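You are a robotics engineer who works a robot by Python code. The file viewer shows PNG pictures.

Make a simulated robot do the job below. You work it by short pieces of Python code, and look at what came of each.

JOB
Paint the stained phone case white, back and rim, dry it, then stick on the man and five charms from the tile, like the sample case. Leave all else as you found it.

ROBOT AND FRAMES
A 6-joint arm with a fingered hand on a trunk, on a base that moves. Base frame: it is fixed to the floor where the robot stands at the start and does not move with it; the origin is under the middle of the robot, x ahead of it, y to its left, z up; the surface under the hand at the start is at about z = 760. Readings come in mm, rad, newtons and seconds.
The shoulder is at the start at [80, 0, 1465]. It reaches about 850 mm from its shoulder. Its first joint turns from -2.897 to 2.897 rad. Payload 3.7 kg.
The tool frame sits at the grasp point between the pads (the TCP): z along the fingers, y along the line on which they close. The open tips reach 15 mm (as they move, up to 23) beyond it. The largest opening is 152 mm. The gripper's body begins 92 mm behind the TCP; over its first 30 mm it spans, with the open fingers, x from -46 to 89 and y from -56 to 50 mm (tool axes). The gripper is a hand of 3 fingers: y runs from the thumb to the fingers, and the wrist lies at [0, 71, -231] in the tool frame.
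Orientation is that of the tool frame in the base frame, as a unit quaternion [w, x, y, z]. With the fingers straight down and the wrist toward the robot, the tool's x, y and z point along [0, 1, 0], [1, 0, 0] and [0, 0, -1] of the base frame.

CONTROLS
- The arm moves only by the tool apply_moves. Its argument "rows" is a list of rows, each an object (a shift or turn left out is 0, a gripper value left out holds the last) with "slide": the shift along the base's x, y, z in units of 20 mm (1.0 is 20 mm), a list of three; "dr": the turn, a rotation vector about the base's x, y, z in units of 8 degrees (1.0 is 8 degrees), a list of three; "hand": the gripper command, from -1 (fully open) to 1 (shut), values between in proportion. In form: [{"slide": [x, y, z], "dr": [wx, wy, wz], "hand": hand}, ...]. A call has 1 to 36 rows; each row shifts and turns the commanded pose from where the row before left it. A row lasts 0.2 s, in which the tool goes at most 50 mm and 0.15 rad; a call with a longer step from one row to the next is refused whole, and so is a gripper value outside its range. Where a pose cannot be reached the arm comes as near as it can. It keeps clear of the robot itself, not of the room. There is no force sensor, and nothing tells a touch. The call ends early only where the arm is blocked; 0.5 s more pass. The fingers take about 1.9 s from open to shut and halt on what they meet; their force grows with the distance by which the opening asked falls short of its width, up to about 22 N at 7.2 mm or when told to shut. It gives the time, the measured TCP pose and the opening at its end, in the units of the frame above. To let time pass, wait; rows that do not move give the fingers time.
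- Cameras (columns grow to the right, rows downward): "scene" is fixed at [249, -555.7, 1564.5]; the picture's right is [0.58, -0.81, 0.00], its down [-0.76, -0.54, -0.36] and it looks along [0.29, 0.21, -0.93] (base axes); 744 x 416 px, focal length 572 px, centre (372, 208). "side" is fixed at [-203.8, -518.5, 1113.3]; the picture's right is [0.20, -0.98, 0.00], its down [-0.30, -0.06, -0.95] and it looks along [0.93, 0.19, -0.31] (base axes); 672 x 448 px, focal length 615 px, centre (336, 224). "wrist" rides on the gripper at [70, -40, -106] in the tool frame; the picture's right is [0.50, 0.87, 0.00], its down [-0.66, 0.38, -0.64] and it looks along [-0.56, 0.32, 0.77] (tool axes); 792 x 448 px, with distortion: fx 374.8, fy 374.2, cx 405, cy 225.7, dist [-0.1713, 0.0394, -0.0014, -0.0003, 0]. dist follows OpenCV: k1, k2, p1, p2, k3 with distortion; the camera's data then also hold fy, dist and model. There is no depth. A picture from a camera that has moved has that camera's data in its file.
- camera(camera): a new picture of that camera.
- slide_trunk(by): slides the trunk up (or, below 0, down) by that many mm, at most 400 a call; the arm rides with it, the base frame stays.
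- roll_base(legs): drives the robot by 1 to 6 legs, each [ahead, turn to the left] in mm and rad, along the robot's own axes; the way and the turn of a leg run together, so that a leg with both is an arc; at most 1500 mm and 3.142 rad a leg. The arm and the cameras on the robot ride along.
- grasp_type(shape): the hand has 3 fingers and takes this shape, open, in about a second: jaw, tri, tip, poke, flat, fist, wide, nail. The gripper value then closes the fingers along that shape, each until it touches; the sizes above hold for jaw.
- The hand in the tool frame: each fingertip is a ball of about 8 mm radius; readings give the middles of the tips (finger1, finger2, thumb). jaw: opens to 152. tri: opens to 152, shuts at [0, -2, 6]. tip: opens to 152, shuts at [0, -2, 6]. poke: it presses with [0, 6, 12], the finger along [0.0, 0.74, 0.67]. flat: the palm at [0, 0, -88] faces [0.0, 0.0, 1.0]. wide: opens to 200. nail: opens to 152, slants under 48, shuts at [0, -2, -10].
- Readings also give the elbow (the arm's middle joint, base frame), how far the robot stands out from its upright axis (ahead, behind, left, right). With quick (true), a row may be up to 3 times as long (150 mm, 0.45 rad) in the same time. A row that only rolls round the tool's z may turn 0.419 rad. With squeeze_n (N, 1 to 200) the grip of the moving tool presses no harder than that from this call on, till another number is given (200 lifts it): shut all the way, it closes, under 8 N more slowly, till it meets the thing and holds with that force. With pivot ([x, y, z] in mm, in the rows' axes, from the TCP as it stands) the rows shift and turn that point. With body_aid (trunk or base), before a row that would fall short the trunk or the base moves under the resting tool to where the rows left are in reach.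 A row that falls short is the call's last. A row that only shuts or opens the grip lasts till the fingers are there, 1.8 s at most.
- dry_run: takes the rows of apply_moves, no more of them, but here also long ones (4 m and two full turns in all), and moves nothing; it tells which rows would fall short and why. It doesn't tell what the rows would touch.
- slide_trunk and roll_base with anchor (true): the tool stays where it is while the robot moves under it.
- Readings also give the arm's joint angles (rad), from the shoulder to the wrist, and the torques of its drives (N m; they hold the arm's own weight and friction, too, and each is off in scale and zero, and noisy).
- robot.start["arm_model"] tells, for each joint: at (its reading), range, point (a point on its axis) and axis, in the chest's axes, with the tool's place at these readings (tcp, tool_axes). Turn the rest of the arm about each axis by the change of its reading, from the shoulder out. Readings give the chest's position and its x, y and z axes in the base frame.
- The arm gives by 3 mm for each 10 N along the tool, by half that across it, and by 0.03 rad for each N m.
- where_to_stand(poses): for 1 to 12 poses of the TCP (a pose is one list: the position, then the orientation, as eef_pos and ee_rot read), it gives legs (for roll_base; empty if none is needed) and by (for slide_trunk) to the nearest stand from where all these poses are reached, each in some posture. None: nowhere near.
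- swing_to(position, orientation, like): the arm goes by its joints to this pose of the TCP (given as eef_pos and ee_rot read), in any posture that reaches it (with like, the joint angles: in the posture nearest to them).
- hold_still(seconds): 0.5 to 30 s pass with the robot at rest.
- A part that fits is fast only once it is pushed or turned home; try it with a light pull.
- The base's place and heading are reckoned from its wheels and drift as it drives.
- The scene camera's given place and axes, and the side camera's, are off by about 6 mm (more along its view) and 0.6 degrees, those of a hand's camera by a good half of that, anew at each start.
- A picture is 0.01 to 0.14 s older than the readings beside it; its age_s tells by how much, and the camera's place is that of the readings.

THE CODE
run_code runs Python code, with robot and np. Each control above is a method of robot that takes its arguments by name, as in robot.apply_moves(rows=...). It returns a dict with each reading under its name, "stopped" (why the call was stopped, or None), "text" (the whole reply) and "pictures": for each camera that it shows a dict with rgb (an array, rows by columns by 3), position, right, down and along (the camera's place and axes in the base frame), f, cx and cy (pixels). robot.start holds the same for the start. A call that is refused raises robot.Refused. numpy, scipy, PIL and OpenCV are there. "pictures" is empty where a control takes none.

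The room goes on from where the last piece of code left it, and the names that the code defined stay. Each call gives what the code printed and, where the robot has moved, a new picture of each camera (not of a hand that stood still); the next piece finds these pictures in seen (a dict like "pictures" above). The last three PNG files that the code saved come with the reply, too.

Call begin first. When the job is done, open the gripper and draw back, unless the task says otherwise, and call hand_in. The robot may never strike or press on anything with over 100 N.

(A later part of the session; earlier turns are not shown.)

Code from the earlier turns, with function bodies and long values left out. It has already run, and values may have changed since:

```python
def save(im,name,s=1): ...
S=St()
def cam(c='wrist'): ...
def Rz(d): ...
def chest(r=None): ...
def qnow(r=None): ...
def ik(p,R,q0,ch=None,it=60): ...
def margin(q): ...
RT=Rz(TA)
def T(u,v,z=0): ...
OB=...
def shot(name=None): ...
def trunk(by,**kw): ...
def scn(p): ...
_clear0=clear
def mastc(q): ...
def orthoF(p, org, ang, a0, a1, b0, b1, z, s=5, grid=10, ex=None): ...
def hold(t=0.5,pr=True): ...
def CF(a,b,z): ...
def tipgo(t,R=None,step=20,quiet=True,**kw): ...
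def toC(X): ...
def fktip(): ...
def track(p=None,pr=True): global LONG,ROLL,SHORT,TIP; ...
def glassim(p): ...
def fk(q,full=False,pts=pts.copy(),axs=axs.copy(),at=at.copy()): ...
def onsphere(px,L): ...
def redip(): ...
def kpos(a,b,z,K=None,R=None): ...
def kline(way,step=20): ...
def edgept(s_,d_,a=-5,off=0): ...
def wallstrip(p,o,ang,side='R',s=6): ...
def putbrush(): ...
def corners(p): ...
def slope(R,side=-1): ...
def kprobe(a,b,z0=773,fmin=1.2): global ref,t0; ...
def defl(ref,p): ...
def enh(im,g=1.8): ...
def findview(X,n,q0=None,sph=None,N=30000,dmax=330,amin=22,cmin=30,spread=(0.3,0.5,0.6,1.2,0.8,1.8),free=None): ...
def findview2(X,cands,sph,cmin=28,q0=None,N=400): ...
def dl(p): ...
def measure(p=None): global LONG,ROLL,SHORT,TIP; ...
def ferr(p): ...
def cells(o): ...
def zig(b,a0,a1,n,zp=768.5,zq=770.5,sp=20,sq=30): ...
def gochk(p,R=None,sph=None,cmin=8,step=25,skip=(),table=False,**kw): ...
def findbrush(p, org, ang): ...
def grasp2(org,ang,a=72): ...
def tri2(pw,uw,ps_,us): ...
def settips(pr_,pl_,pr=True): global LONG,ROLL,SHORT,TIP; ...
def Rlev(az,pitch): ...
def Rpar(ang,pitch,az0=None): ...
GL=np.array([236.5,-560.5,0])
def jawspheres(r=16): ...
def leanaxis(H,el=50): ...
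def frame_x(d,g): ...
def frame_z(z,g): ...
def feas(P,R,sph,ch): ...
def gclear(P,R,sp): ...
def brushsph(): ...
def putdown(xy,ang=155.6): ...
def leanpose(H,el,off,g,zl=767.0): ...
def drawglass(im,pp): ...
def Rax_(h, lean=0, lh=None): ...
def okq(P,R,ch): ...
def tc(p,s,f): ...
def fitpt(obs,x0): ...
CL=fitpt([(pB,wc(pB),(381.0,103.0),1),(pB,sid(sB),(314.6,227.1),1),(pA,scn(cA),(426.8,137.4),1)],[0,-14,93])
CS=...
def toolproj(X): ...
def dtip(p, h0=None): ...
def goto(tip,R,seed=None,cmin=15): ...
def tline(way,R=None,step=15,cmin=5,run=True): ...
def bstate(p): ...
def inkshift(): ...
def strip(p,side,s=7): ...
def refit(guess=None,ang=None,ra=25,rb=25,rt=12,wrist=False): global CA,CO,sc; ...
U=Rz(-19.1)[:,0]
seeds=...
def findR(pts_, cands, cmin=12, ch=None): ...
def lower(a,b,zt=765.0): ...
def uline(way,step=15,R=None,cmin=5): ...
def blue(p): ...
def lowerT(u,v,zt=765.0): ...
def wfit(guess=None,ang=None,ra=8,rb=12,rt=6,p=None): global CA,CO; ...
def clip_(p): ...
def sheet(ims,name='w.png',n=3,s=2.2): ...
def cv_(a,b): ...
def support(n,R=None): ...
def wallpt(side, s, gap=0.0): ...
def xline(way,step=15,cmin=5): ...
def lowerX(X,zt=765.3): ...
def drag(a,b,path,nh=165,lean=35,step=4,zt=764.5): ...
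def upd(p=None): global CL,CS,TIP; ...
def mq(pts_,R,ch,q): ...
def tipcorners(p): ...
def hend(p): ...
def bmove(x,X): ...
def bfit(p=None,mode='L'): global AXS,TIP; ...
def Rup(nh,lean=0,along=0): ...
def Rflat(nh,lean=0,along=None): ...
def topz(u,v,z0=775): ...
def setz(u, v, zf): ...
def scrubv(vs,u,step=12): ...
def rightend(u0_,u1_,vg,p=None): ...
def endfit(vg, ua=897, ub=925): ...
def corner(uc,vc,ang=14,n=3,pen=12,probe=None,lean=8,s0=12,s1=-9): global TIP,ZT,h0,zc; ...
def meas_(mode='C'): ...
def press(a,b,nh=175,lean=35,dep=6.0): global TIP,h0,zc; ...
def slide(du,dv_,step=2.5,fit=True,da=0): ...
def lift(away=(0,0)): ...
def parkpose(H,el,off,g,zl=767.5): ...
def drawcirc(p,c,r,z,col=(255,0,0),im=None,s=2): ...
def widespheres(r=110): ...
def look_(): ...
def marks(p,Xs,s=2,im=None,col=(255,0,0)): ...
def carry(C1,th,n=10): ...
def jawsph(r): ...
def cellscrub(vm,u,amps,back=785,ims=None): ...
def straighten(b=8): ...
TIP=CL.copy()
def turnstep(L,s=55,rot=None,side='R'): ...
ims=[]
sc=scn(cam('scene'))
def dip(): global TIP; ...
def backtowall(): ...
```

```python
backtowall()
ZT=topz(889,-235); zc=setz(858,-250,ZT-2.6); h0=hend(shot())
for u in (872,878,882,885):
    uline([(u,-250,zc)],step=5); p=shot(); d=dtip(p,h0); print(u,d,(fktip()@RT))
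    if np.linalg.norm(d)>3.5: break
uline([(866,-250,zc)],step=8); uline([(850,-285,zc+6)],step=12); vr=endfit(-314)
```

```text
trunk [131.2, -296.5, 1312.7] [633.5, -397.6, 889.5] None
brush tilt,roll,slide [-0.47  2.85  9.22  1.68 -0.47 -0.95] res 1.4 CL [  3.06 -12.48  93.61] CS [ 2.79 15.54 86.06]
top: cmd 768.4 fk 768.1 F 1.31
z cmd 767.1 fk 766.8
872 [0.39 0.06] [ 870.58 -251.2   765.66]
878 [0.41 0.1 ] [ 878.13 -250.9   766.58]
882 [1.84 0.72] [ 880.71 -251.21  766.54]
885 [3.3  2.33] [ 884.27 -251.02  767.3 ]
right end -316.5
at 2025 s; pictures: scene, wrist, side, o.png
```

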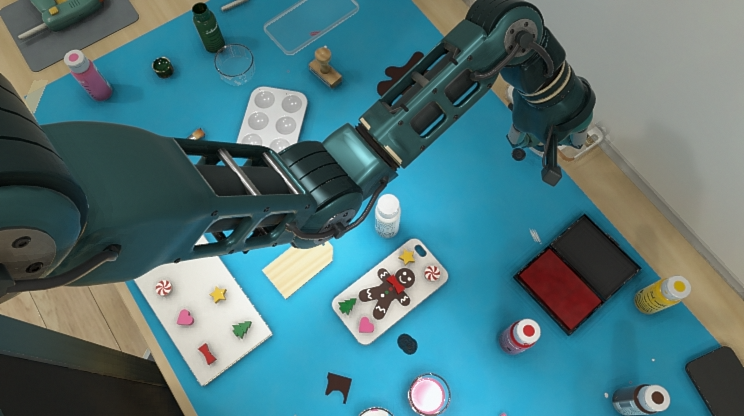

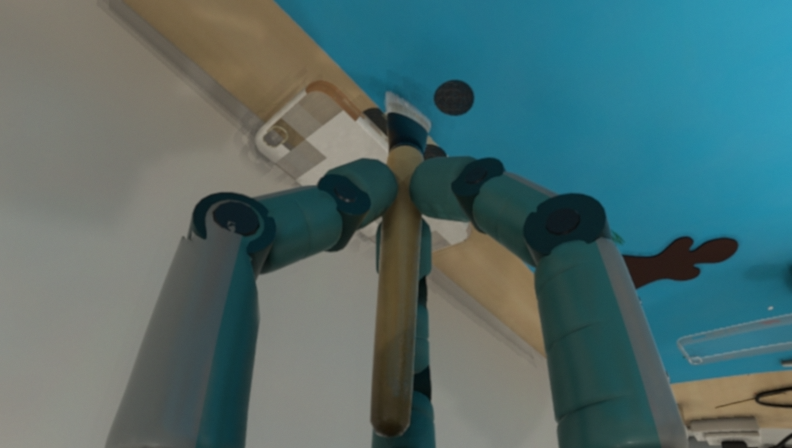

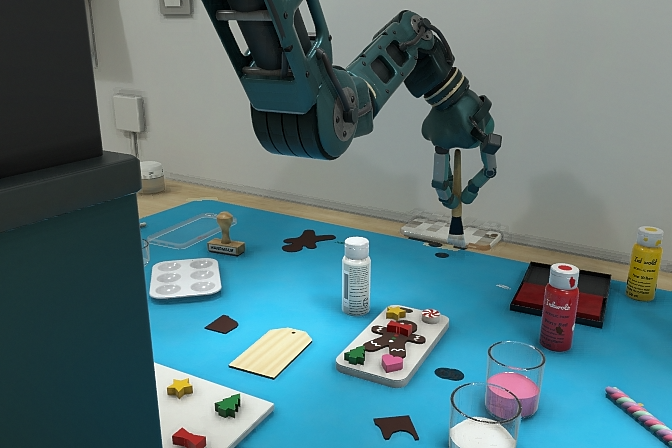

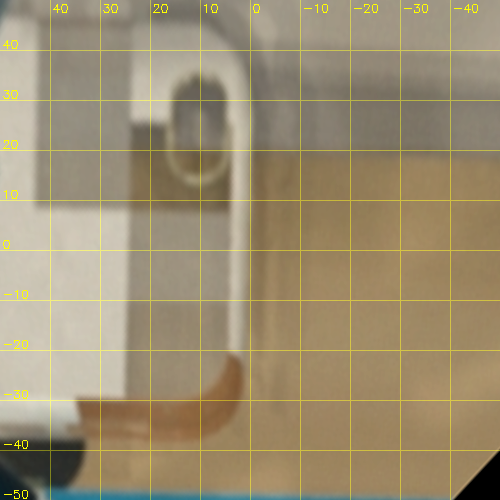

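```python
zc+=0.3
uline([(866,-280,zc+3),(866,-280,zc),(888,-280,zc)],step=8)
ims=scrubv([-307,-280,-308,-280,-308],888,step=10)
uline([(866,-306,zc)],step=8); uline([(850,-285,zc+6)],step=12); vr=endfit(vr); sheet(ims)
```

```text
-307 [4.55 5.39] 766.2
-280 [5.2  2.84] 767.1
-308 [4.58 4.84] 767.0
-280 [4.74 3.58] 767.7
-308 [4.12 5.87] 766.0
right end -322.25
at 2035 s; pictures: scene, wrist, side, o.png, w.png
```

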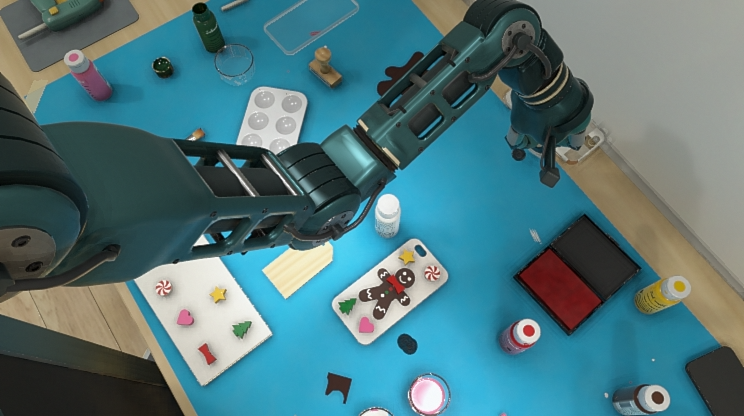

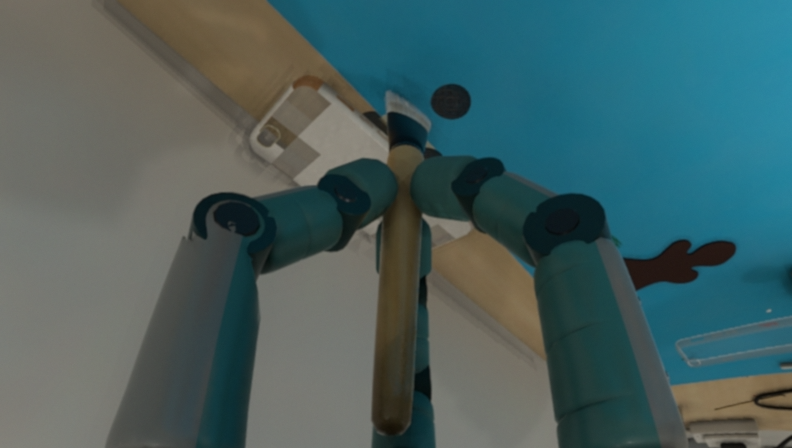

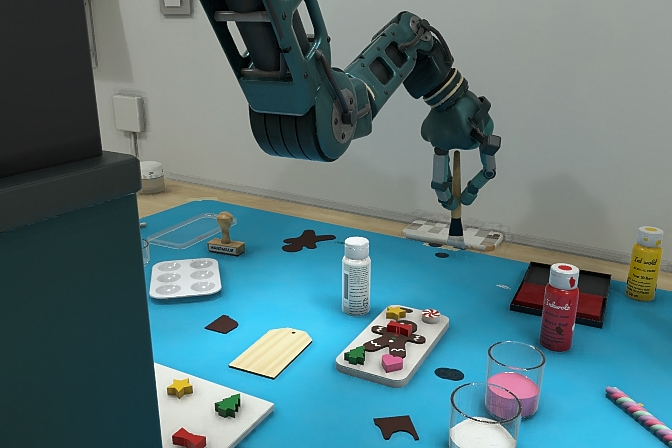

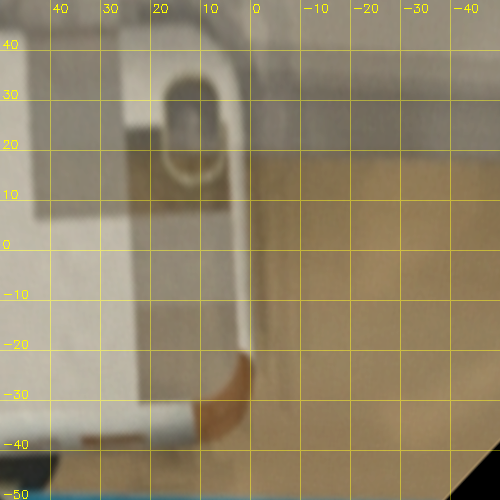

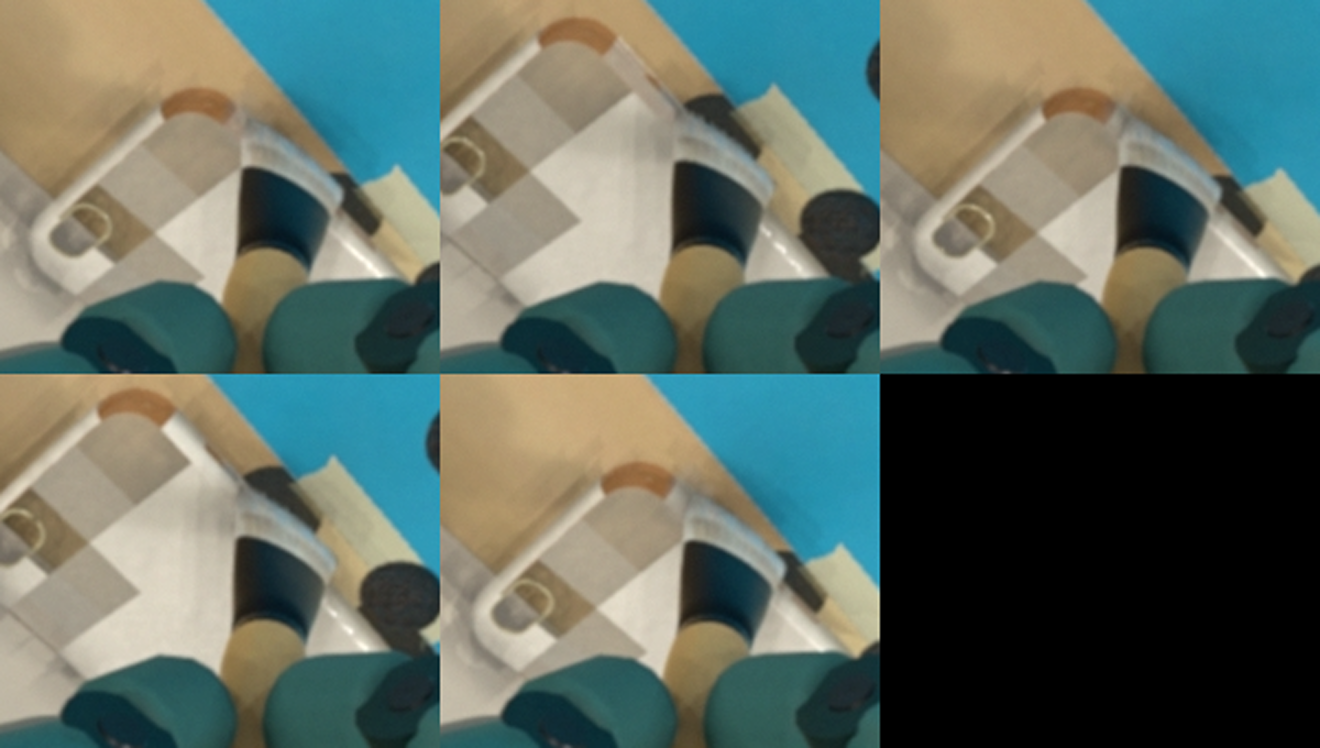

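```python
corner(892.5,vr+11,ang=15,n=3,pen=9,probe=(889,-270),s0=13,s1=-6)
```

```text
top: cmd 769.6 fk 769.5 F 1.33
z cmd 767.6 fk 766.9
[4.82 1.59] 767.3
[4.61 2.14] 766.5
[5.21 2.26] 767.6
at 2062 s; pictures: scene, wrist, side, w.png
```

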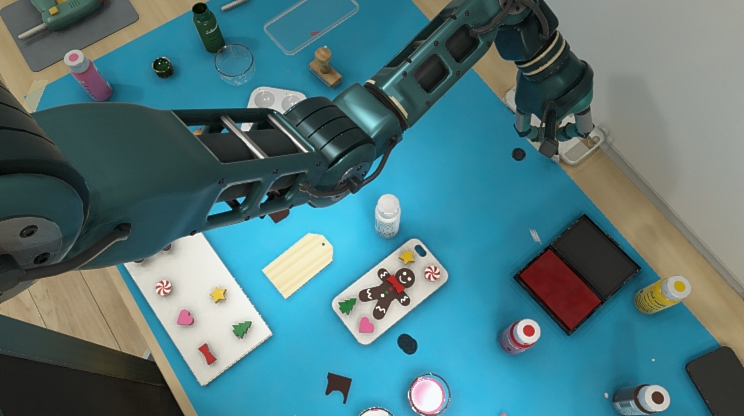

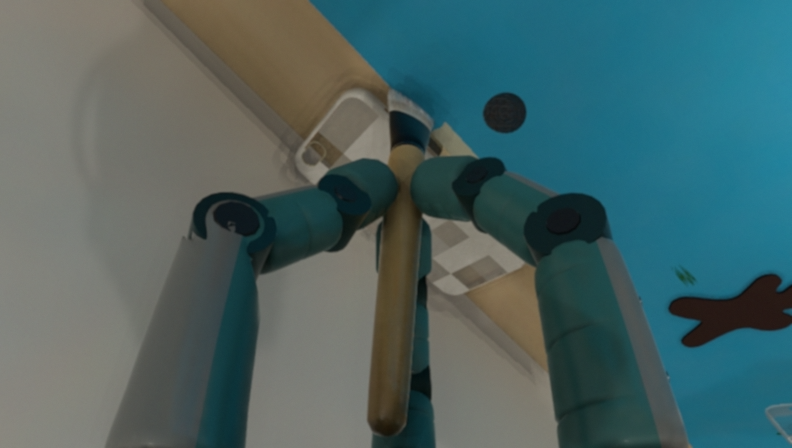

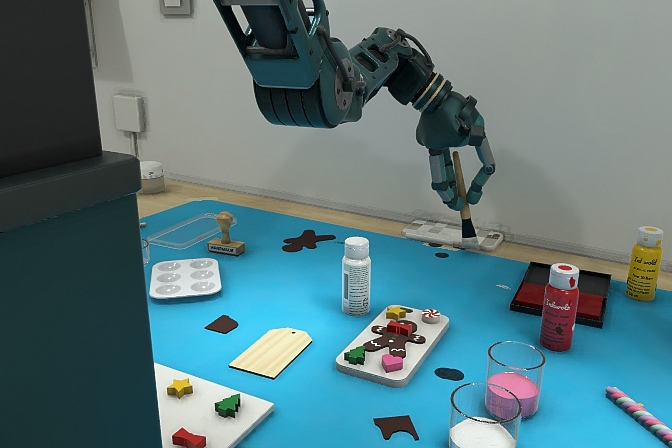

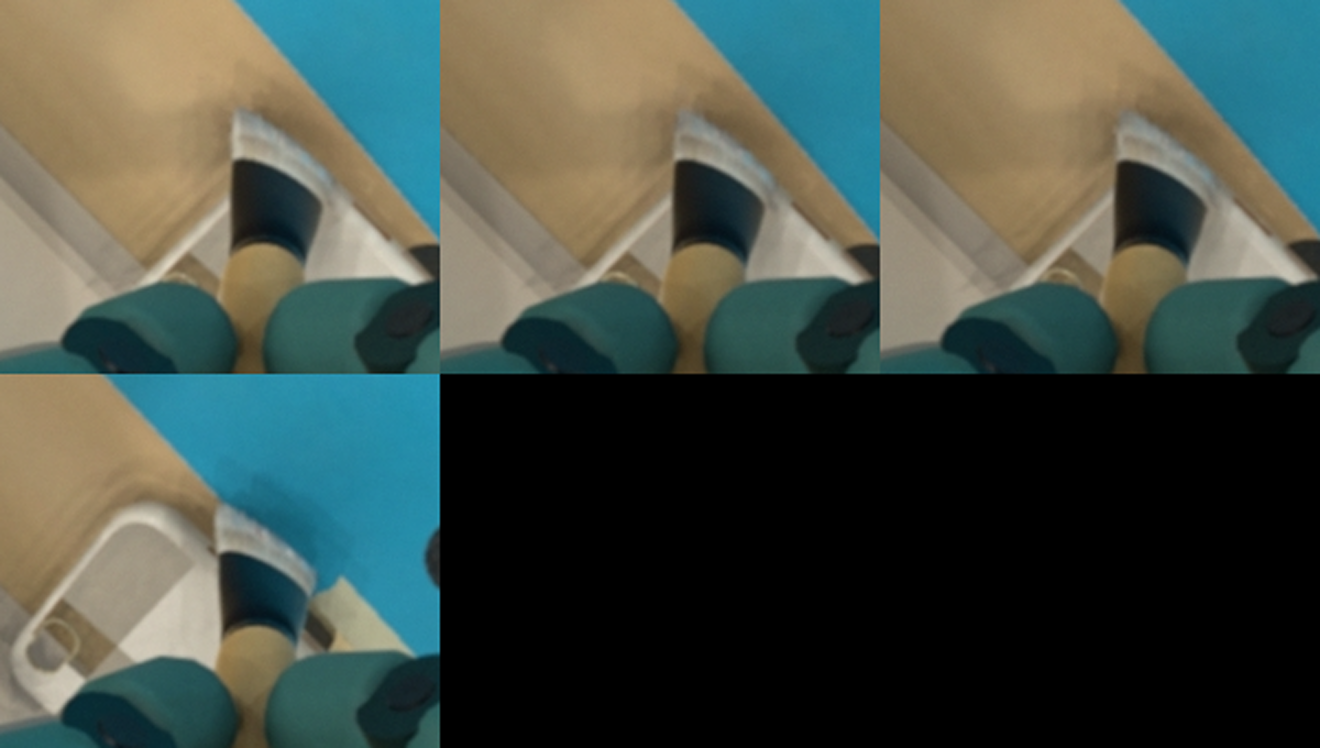

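```python
xline([np.r_[(S.p+S.R@TIP)[:2]-15*U[:2],790]],step=10)
TIP=CL.copy(); tipgo(T(765,-185,802),Rup(180,10)); bfit(mode='L')
sc=scn(cam('scene')); vr=rightend(890,930,-322,sc); print(vr); vl=vr+159
R=Rup(180,10); tipgo(T(860,-215,790),R)
ZT=topz(889,-215); zc=setz(864,vl-35,ZT-2.5); h0=hend(shot()); ims=[]
for k in range(2):
    uline([(870,vl-32,zc),(886,vl-32,zc)],step=7); uline([(886,vl-18,zc)],step=7); ims.append(clip_(shot()))
    uline([(887,vl-7,zc)],step=4); p=shot(); print(dtip(p,h0),fktip()@RT); ims.append(clip_(p))
    uline([(868,vl-5,zc)],step=7); uline([(862,vl+12,zc+2)],step=10); ims.append(clip_(shot()))
sheet(ims)
```

```text
brush tilt,roll,slide [-0.8   4.26  9.7   1.93 -0.32 -0.71] res 1.1 CL [  5.48 -11.73  93.82] CS [ 4.79 16.24 86.12]
-320.25
top: cmd 769.0 fk 768.3 F 1.08
z cmd 766.7 fk 766.1
[3.1  1.37] [ 885.75 -167.85  765.46]
[2.75 0.77] [ 884.07 -168.58  765.04]
at 2090 s; pictures: scene, wrist, side, w.png
```

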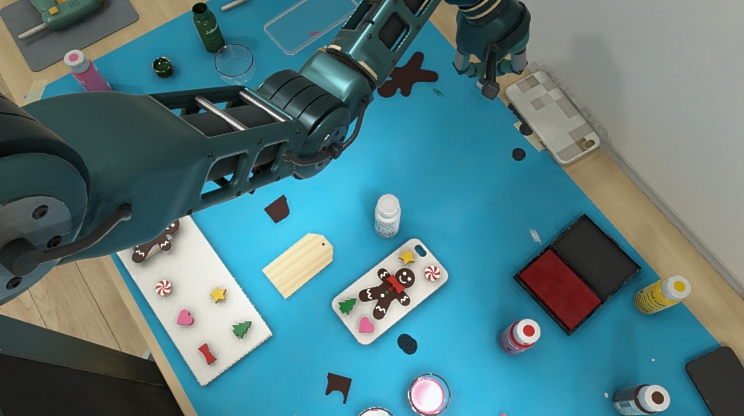

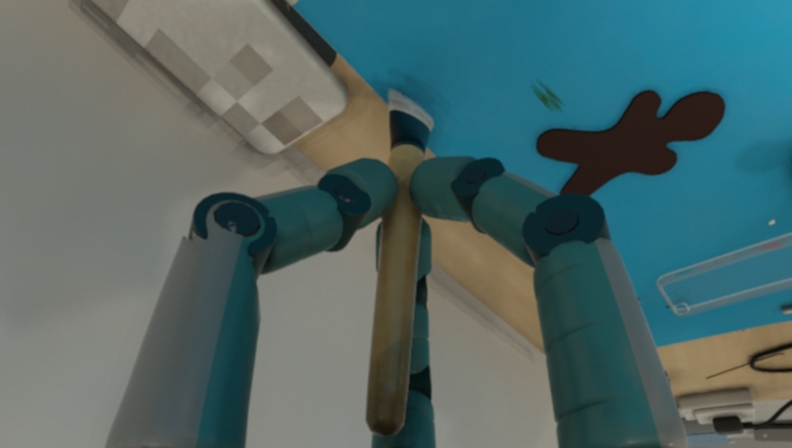

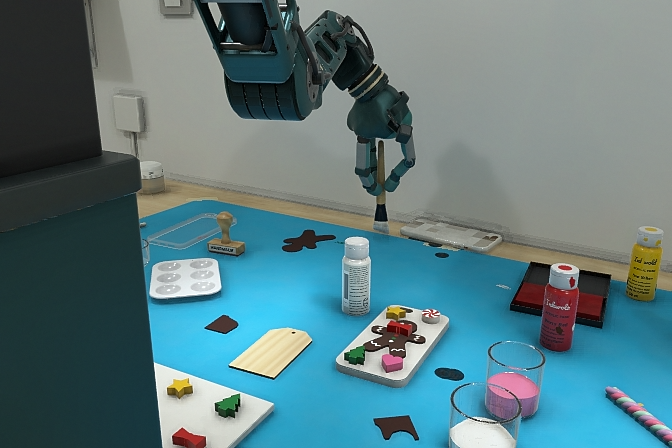

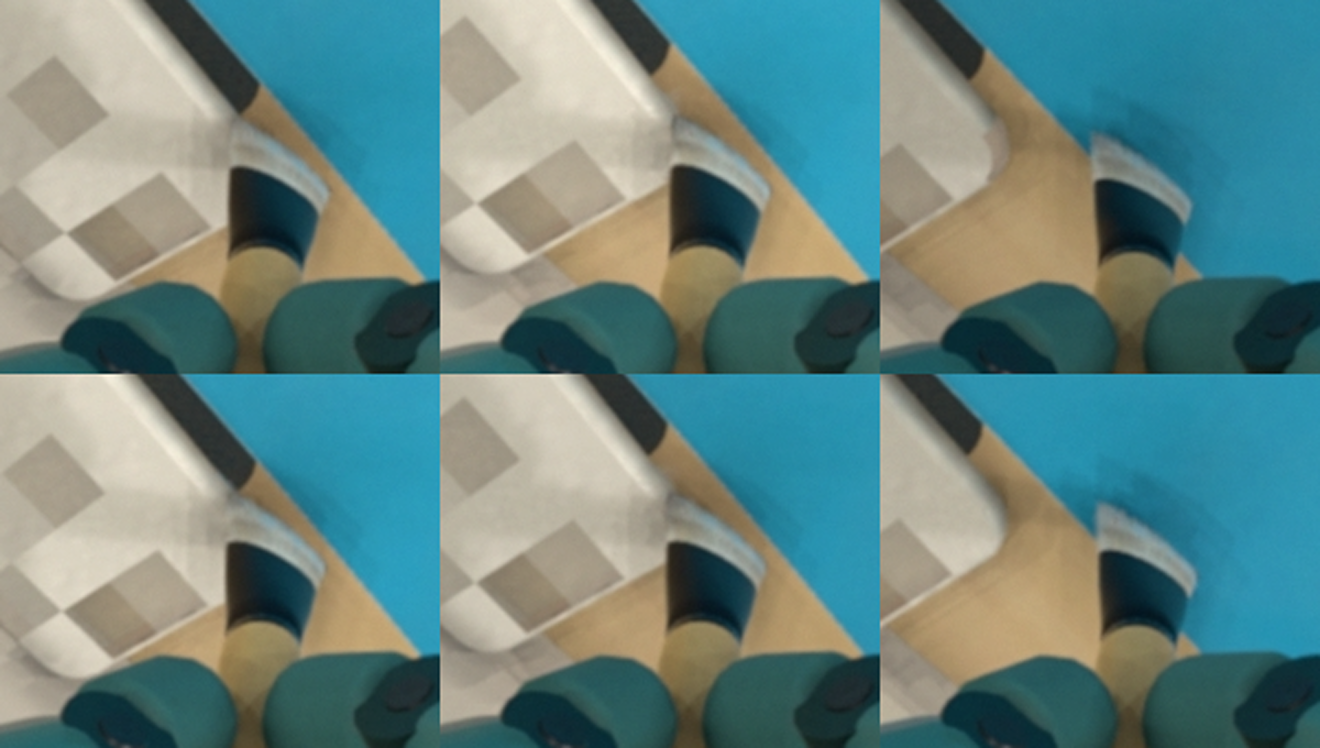

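```python
xline([np.r_[(S.p+S.R@TIP)[:2],790]],step=10); uline([(765,-185,802)],step=25); bfit(mode='L')
sc=scn(cam('scene')); vr=rightend(890,930,-322,sc); CO=T(914,vr+79.5,0); CA=250.2; print(vr)
NH,LE=172,30
RB=Rup(NH,LE,4); lh=Rz(NH)[:,0]
rs=findR([CF(66,33,780),CF(-66,33,764),CF(-66,-30,764),CF(66,-30,764)],[(0,RB)],cmin=6); print(rs[0][1:3])
goto(CF(-28,5,795),RB,seed=rs[0][2]); upd_h=hend(shot())
xline([CF(-28,5,777)]); DZ=fktip()[2]-777; print('dz',DZ)
def bstroke(a,b0,b1,n=1,dep=5.0,step=9):
    k=dep/np.tan(np.radians(LE+3.5)); X0=CF(a,b0,769.5-DZ); X1=CF(a,b1,769.5-DZ); dn=k*lh-[0,0,dep]
    xline([X0+[0,0,6]],step=20)
    for i in range(n):
        xline([X0+[0,0,5],X0+0.3*dn,X0+dn],step=6); xline([X1+dn],step=step)
        if i==n-1: p=shot(); print(a,'defl',dtip(p,upd_h),'fk',toC(fktip()))
        xline([X1+dn+[0,0,dep+5]]+([X0+[0,0,5]] if i<n-1 else []),step=20)
    return p
p=bstroke(-28,10,-16,1); p2=bstroke(-28,17,-16,3)
sheet([p['rgb'][0:260,200:520],p2['rgb'][0:260,200:520],shot()['rgb'][0:260,200:520]],s=1.6)
```

```text
brush tilt,roll,slide [-0.66  3.95  9.52  1.77 -0.36 -0.76] res 1.1 CL [  4.92 -12.    93.66] CS [ 4.35 15.99 86.03]
-318.25
(20.6, array([-0.02,  0.5 ,  1.26, -0.76, -1.18, -1.42]))
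dz -1.3497008858921618
-28 defl [-3.58 -0.67] fk [-26.52 -25.66 766.74]
-28 defl [-7.15 -1.02] fk [-26.22 -26.56 764.37]
at 2113 s; pictures: scene, wrist, side, w.png
```

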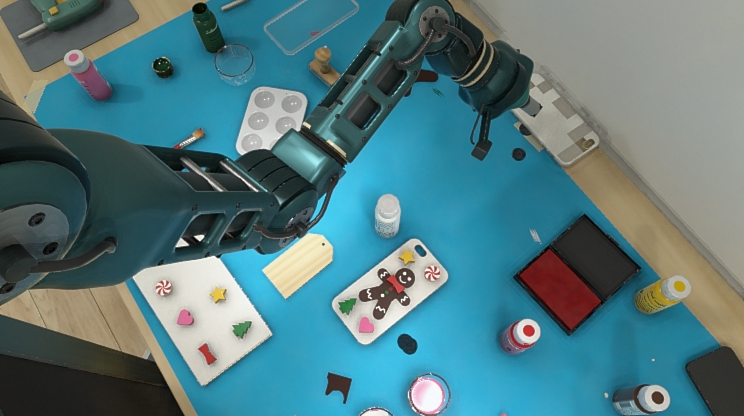

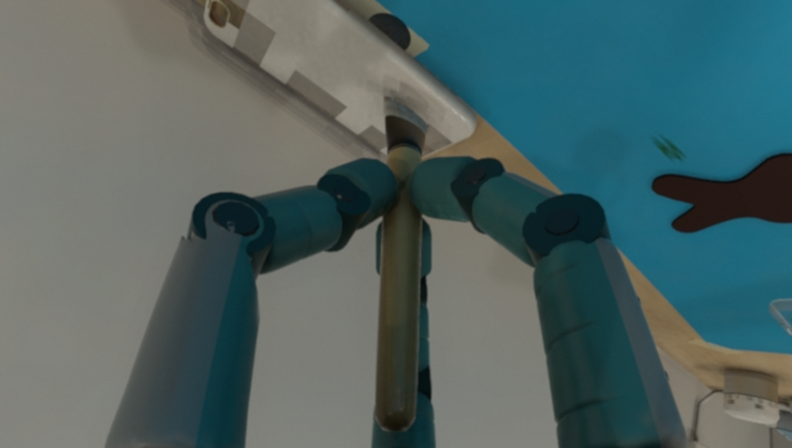

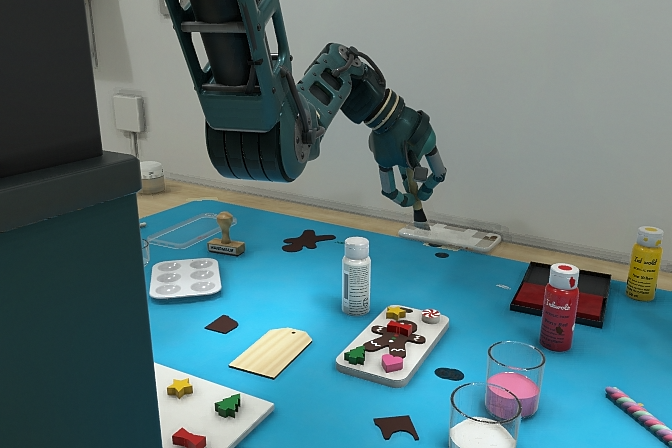

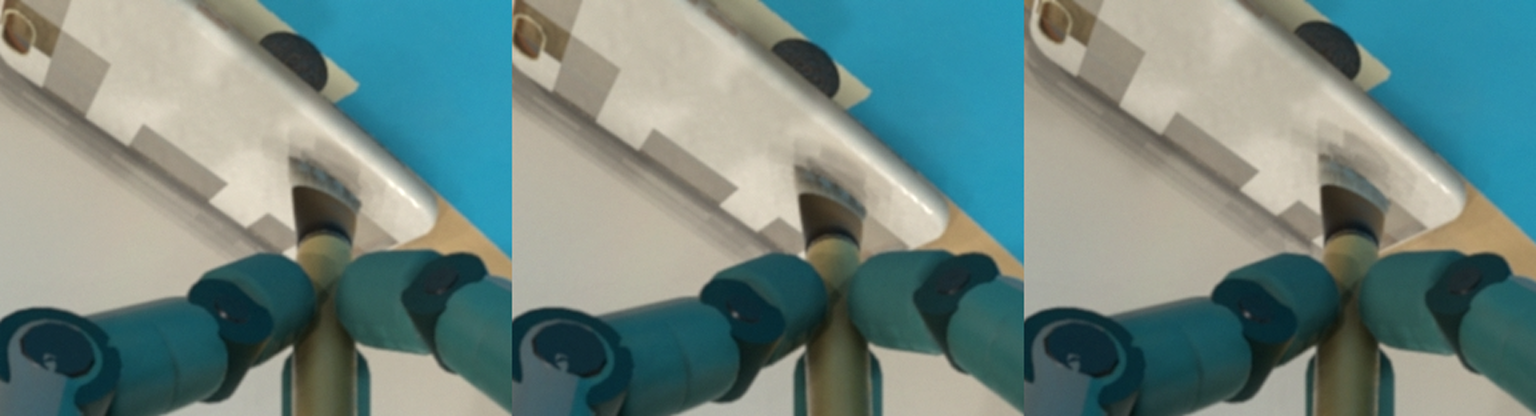

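```python
ims=[]
for a,b0,b1,n in [(-66,17,-16,2),(-47,32,14,3),(-9,32,14,3),(9,32,14,3),(47,32,-2,3),(63,15,-31,3)]:
    ims.append(bstroke(a,b0,b1,n)['rgb'][0:260,200:520])
sheet(ims,s=1.5)
xline([S.p+S.R@TIP+[0,0,22]-15*U],step=15); uline([(765,-150,812)],step=25)
sc=scn(cam('scene')); save(enh(orthoF(sc,T(0,-240,0),-19.1,850,970,-105,105,769.5,5,0),1.2),'o.png')
```

```text
-66 defl [-5.98 -0.53] fk [-65.14 -26.39 765.12]
-47 defl [-6.68 -0.82] fk [-45.94   2.99 764.34]
-9 defl [-5.4  -0.45] fk [ -7.46   2.77 765.69]
9 defl [-5.77 -0.47] fk [ 11.01   2.65 764.77]
47 defl [-6.13 -0.5 ] fk [ 46.97 -13.05 764.69]
63 defl [-6.84 -0.79] fk [ 61.9  -41.31 764.98]
at 2187 s; pictures: scene, wrist, side, w.png, o.png
```

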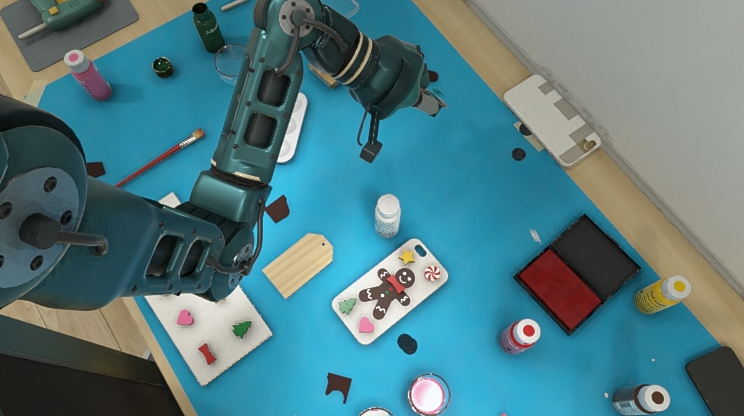

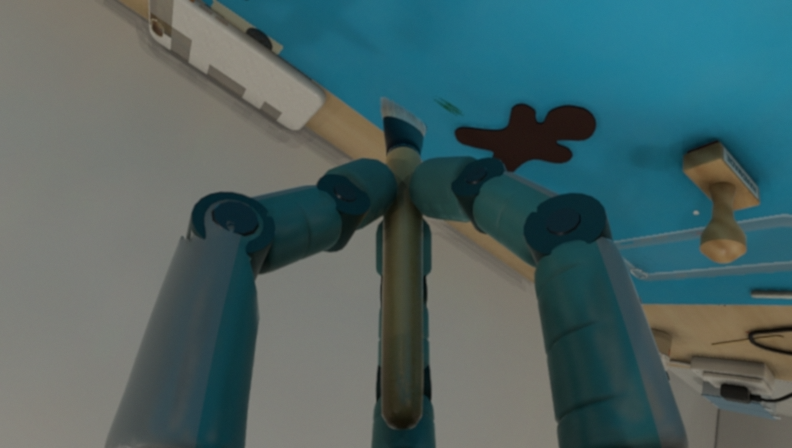

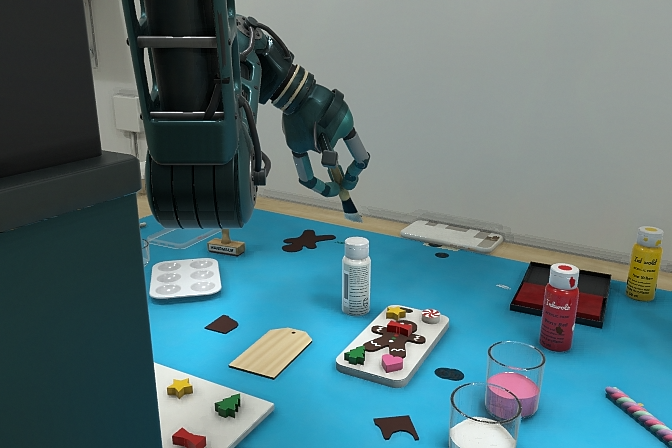

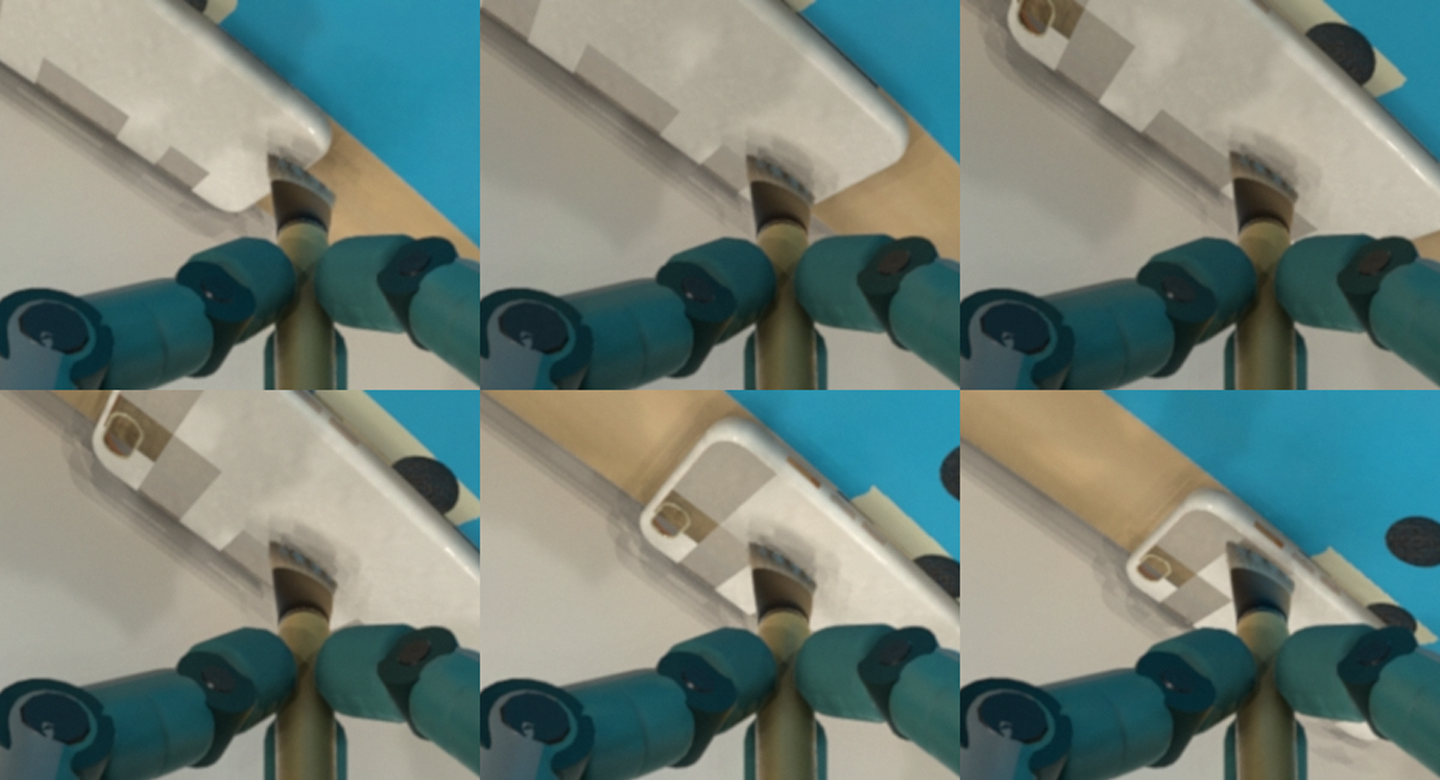

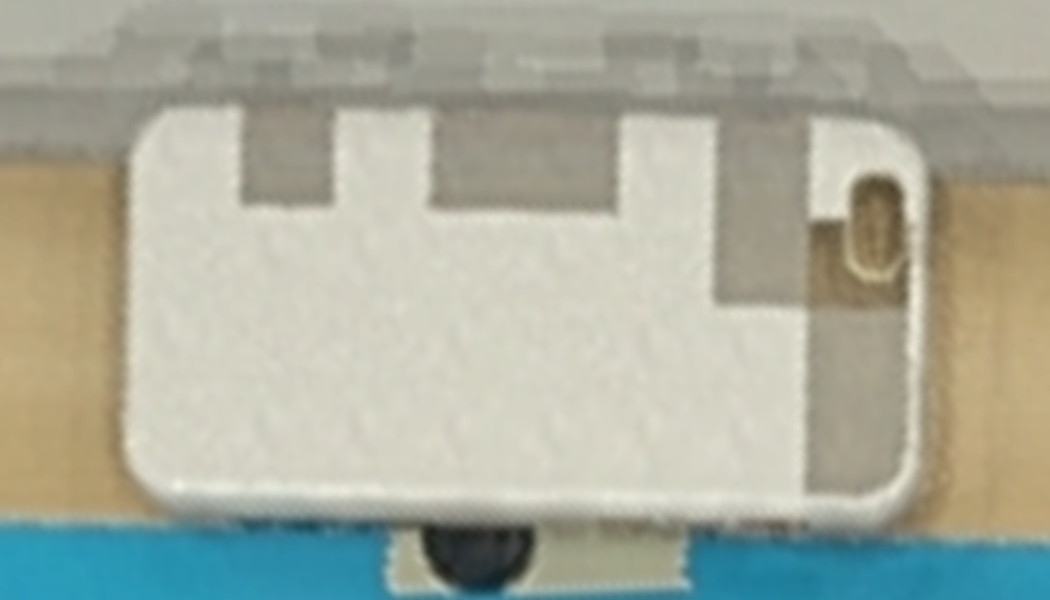

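```python
dip(); backtowall()
sc=scn(cam('scene')); vr=rightend(890,930,-322,sc); CO=T(914,vr+79.5,0); print(vr)
RB=Rup(NH,LE,4)
rs=findR([CF(66,33,780),CF(-66,33,764),CF(-66,-30,764),CF(66,-30,764)],[(0,RB)],cmin=6)
goto(CF(50,5,795),RB,seed=rs[0][2]); upd_h=hend(shot())
xline([CF(50,5,777)]); DZ=fktip()[2]-777; print('dz',DZ)
ims=[]
for a,b0,b1,n in [(53,32,-2,2),(70,8,-28,2)]:
    ims.append(bstroke(a,b0,b1,n)['rgb'][0:260,200:520])
ims.append(shot()['rgb'][0:260,200:520]); sheet(ims,s=1.6)
```

```text
trunk [131.2, -297.0, 1412.0] [608.9, -356.6, 1026.1] None
dip fk [ 237.37 -560.44  774.45] handle [402.3 426.5] [395.98 424.75]
trunk [131.0, -296.3, 1313.3] [636.0, -401.2, 891.3] None
brush tilt,roll,slide [-0.19  0.34  9.31  2.59 -0.6  -1.13] res 1.7 CL [ -0.89 -13.08  94.54] CS [-0.89 14.97 87.12]
-321.0
dz -0.6802394435526367
53 defl [-10.17  -1.35] fk [ 53.96 -11.16 764.04]
70 defl [-8.81 -2.06] fk [ 72.38 -36.21 764.7 ]
at 2230 s; pictures: scene, wrist, side, w.png
```

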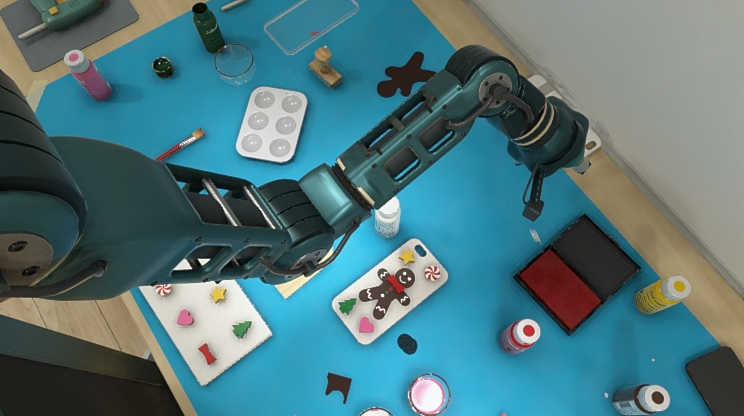

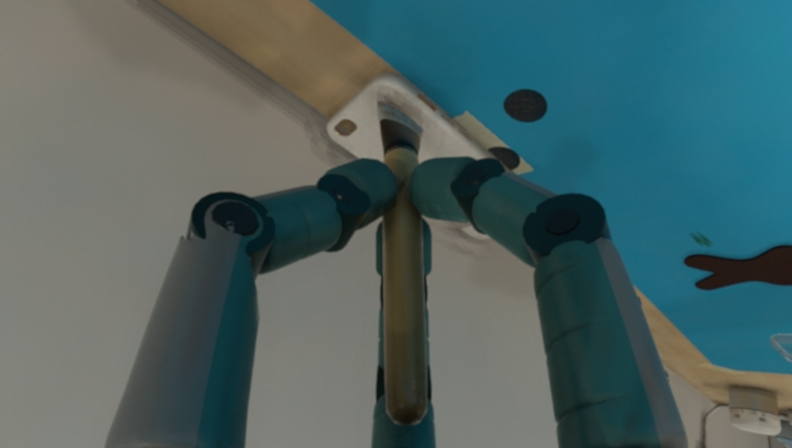

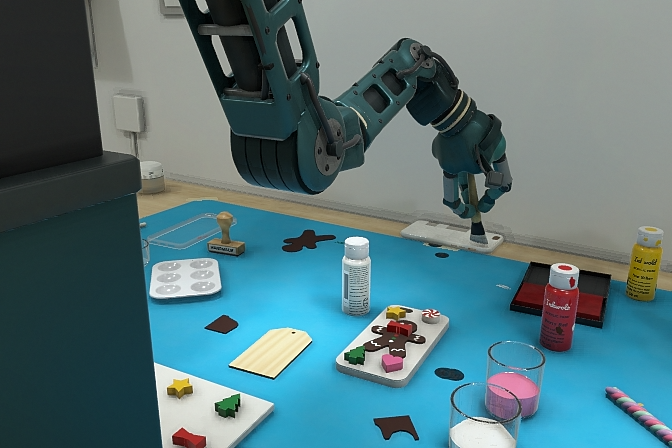

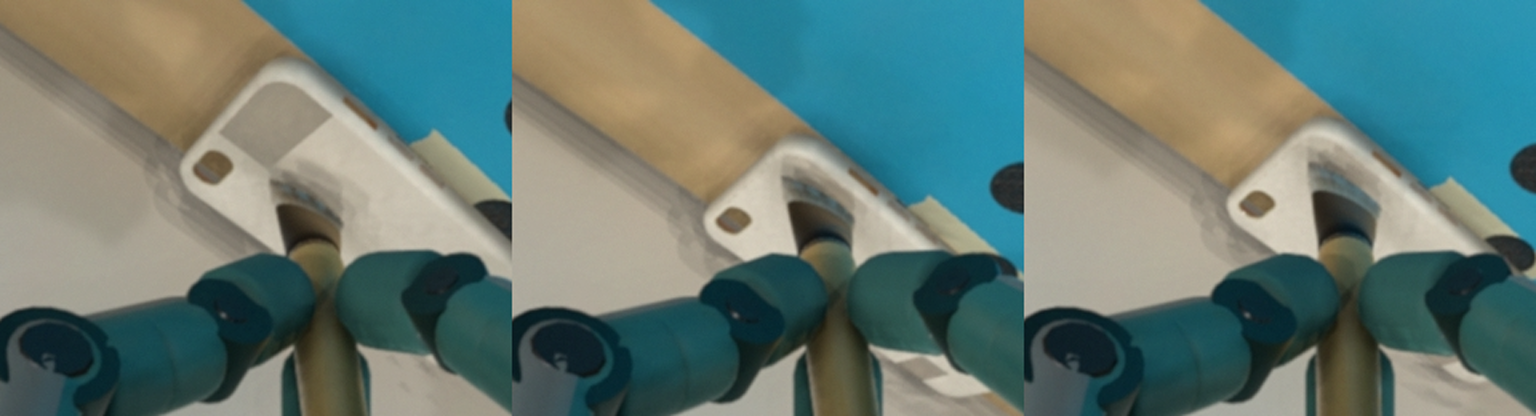

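```python
ims=[]
for a,b0,b1,n in [(12,33,13,2),(-6,33,13,2),(-44,33,13,2)]:
    ims.append(bstroke(a,b0,b1,n,dep=4.5)['rgb'][0:260,200:520])
sheet(ims,s=1.5); tlast=S.last['t']
xline([S.p+S.R@TIP+[0,0,22]-15*U],step=15); uline([(765,-150,812)],step=25)
sc=scn(cam('scene')); save(enh(orthoF(sc,T(0,-240,0),-19.1,850,970,-105,105,769.5,5,0),1.2),'o.png')
```

```text
12 defl [-8.2 -0.4] fk [ 12.86   4.69 765.29]
-6 defl [-9.77 -1.87] fk [ -5.66   4.84 764.65]
-44 defl [-5.86 -0.34] fk [-42.5    5.88 765.54]
at 2257 s; pictures: scene, wrist, side, w.png, o.png
```

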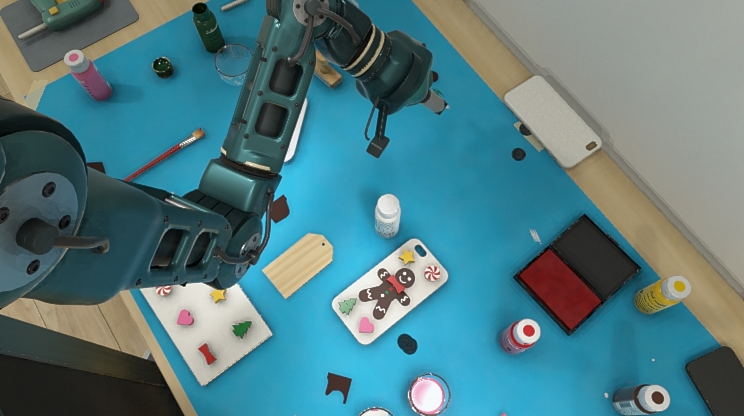

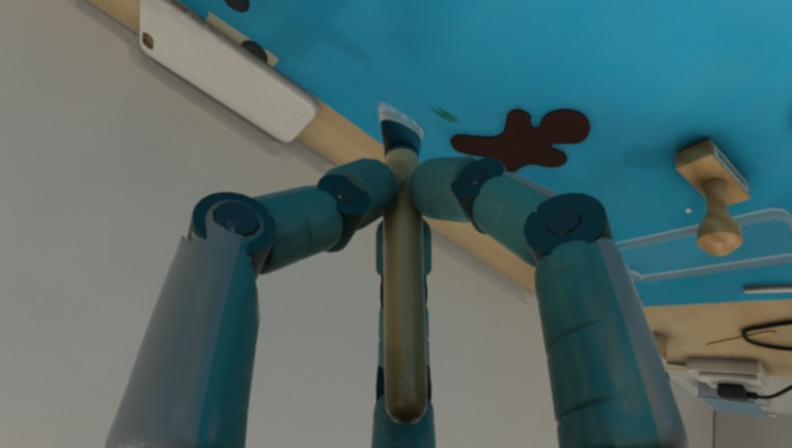

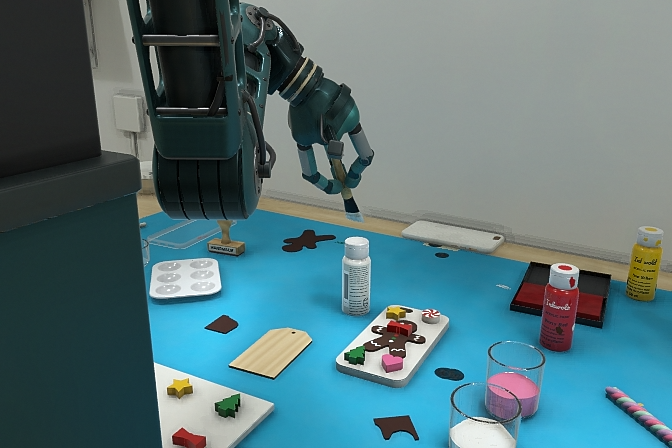

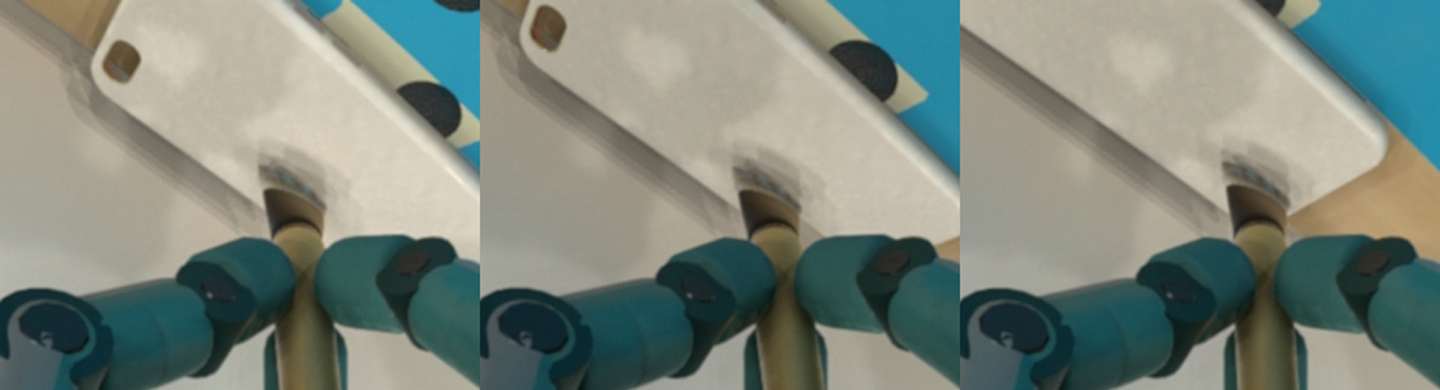

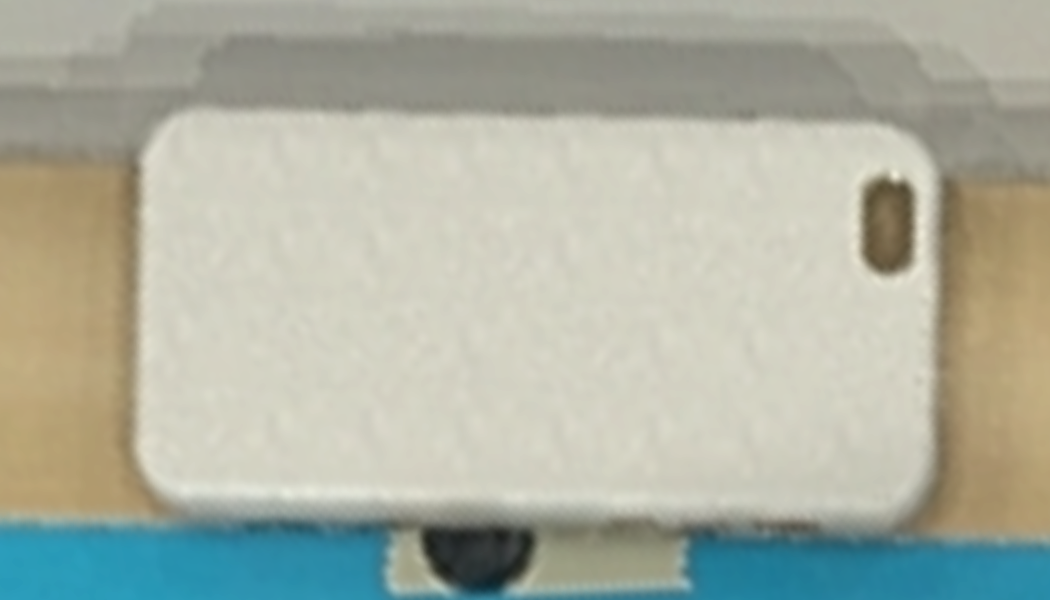

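```python
uline([(752,-165,802)],step=20); TIP=CL.copy(); tipgo(T(752,-165,802),Rup(180,10)); bfit(mode='C')
HOME=np.array([498.1,-305.9,0]); HA=-28.6; HT=HOME+168*Rz(HA)[:,0]; print(HT,HT@RT)
def Rlay(h,el,roll=0):
    z=Rz(h)[:,0]*np.cos(np.radians(el))-np.array([0,0,np.sin(np.radians(el))]); dn=-np.array([0,0,1.])+z*z[2]; dn/=np.linalg.norm(dn)
    A=np.stack([dn,np.cross(z,dn),z],1); return A@Rz(-210+roll)
cp,cR=chest(); SPL=np.vstack([jawspheres(21)])
for back in (0,80,160,240):
  for dz in (-60,0,60,120):
    ch=(cp+[0,0,dz]-back*U,cR)
    for el in (24,):
        R=Rlay(HA,el); P=HT+[0,0,768]-R@TIP; got=[]
        for s_ in [qnow()]+seeds:
            q,e=ik(P,R,s_,ch)
            if e<1e-3 and margin(q)>0.08 and not any(np.abs(q-g).max()<0.1 for g in got):
                got.append(q); print(back,dz,el,q,_clear0(P,R,q,ch,SPL,(),False),_clear0(P,R,q,ch,SPL,tuple(OB),True),round(float(mastc(q)),1))
```

```text
brush tilt,roll,slide [ 0.01 -1.2   9.09  2.79 -0.54 -1.  ] res 1.5 CL [ -3.25 -13.24  94.66] CS [-2.94 14.83 87.34]
[ 645.6  -386.32    0.  ] [ 736.47 -153.8     0.  ]
0 -60 24 [-0.44 -0.39  2.13  0.18 -0.83  1.23] (21.2, 'white', 12) (23.3, 'table', 18) -22.7
0 0 24 [-0.44 -0.37  1.89  0.24 -0.61  1.16] (21.2, 'white', 12) (23.3, 'table', 18) -18.6
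0 60 24 [-0.44 -0.32  1.62  0.35 -0.4   1.03] (21.2, 'white', 12) (23.3, 'table', 18) -3.0
0 120 24 [-0.44 -0.23  1.28  0.77 -0.19  0.59] (21.2, 'white', 12) (23.3, 'table', 18) 25.9
80 -60 24 [-0.3  -0.16  1.95  0.31 -0.92  1.07] (21.2, 'white', 12) (23.3, 'table', 18) 44.6
80 0 24 [-0.3  -0.16  1.72  0.39 -0.7   0.97] (21.2, 'white', 12) (23.3, 'table', 18) 46.3
80 60 24 [-0.3  -0.11  1.44  0.54 -0.49  0.78] (21.2, 'white', 12) (23.3, 'table', 18) 61.4
80 120 24 [-0.3  -0.01  1.07  1.   -0.29  0.29] (21.2, 'white', 12) (23.3, 'table', 18) 94.2
160 -60 24 [-0.22  0.06  1.71  0.38 -0.93  0.98] (21.2, 'white', 12) (23.3, 'table', 18) 119.3
160 0 24 [-0.22  0.07  1.48  0.47 -0.72  0.85] (21.2, 'white', 12) (23.3, 'table', 18) 122.0
160 60 24 [-0.22  0.12  1.17  0.67 -0.5   0.61] (21.2, 'white', 12) (23.3, 'table', 18) 140.2
160 120 24 [-0.22  0.28  0.67  1.38 -0.31 -0.15] (21.2, 'white', 12) (23.3, 'table', 18) 189.2
240 -60 24 [-0.18  0.3   1.39  0.45 -0.87  0.89] (21.2, 'white', 12) (23.3, 'table', 18) 196.3
240 0 24 [-0.18  0.33  1.12  0.58 -0.65  0.71] (21.2, 'white', 12) (23.3, 'table', 18) 205.0
240 60 24 [-0.18  0.44  0.67  0.98 -0.41  0.25] (21.2, 'white', 12) (23.3, 'table', 18) 240.1
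at 2259 s; pictures: scene, wrist, side
```

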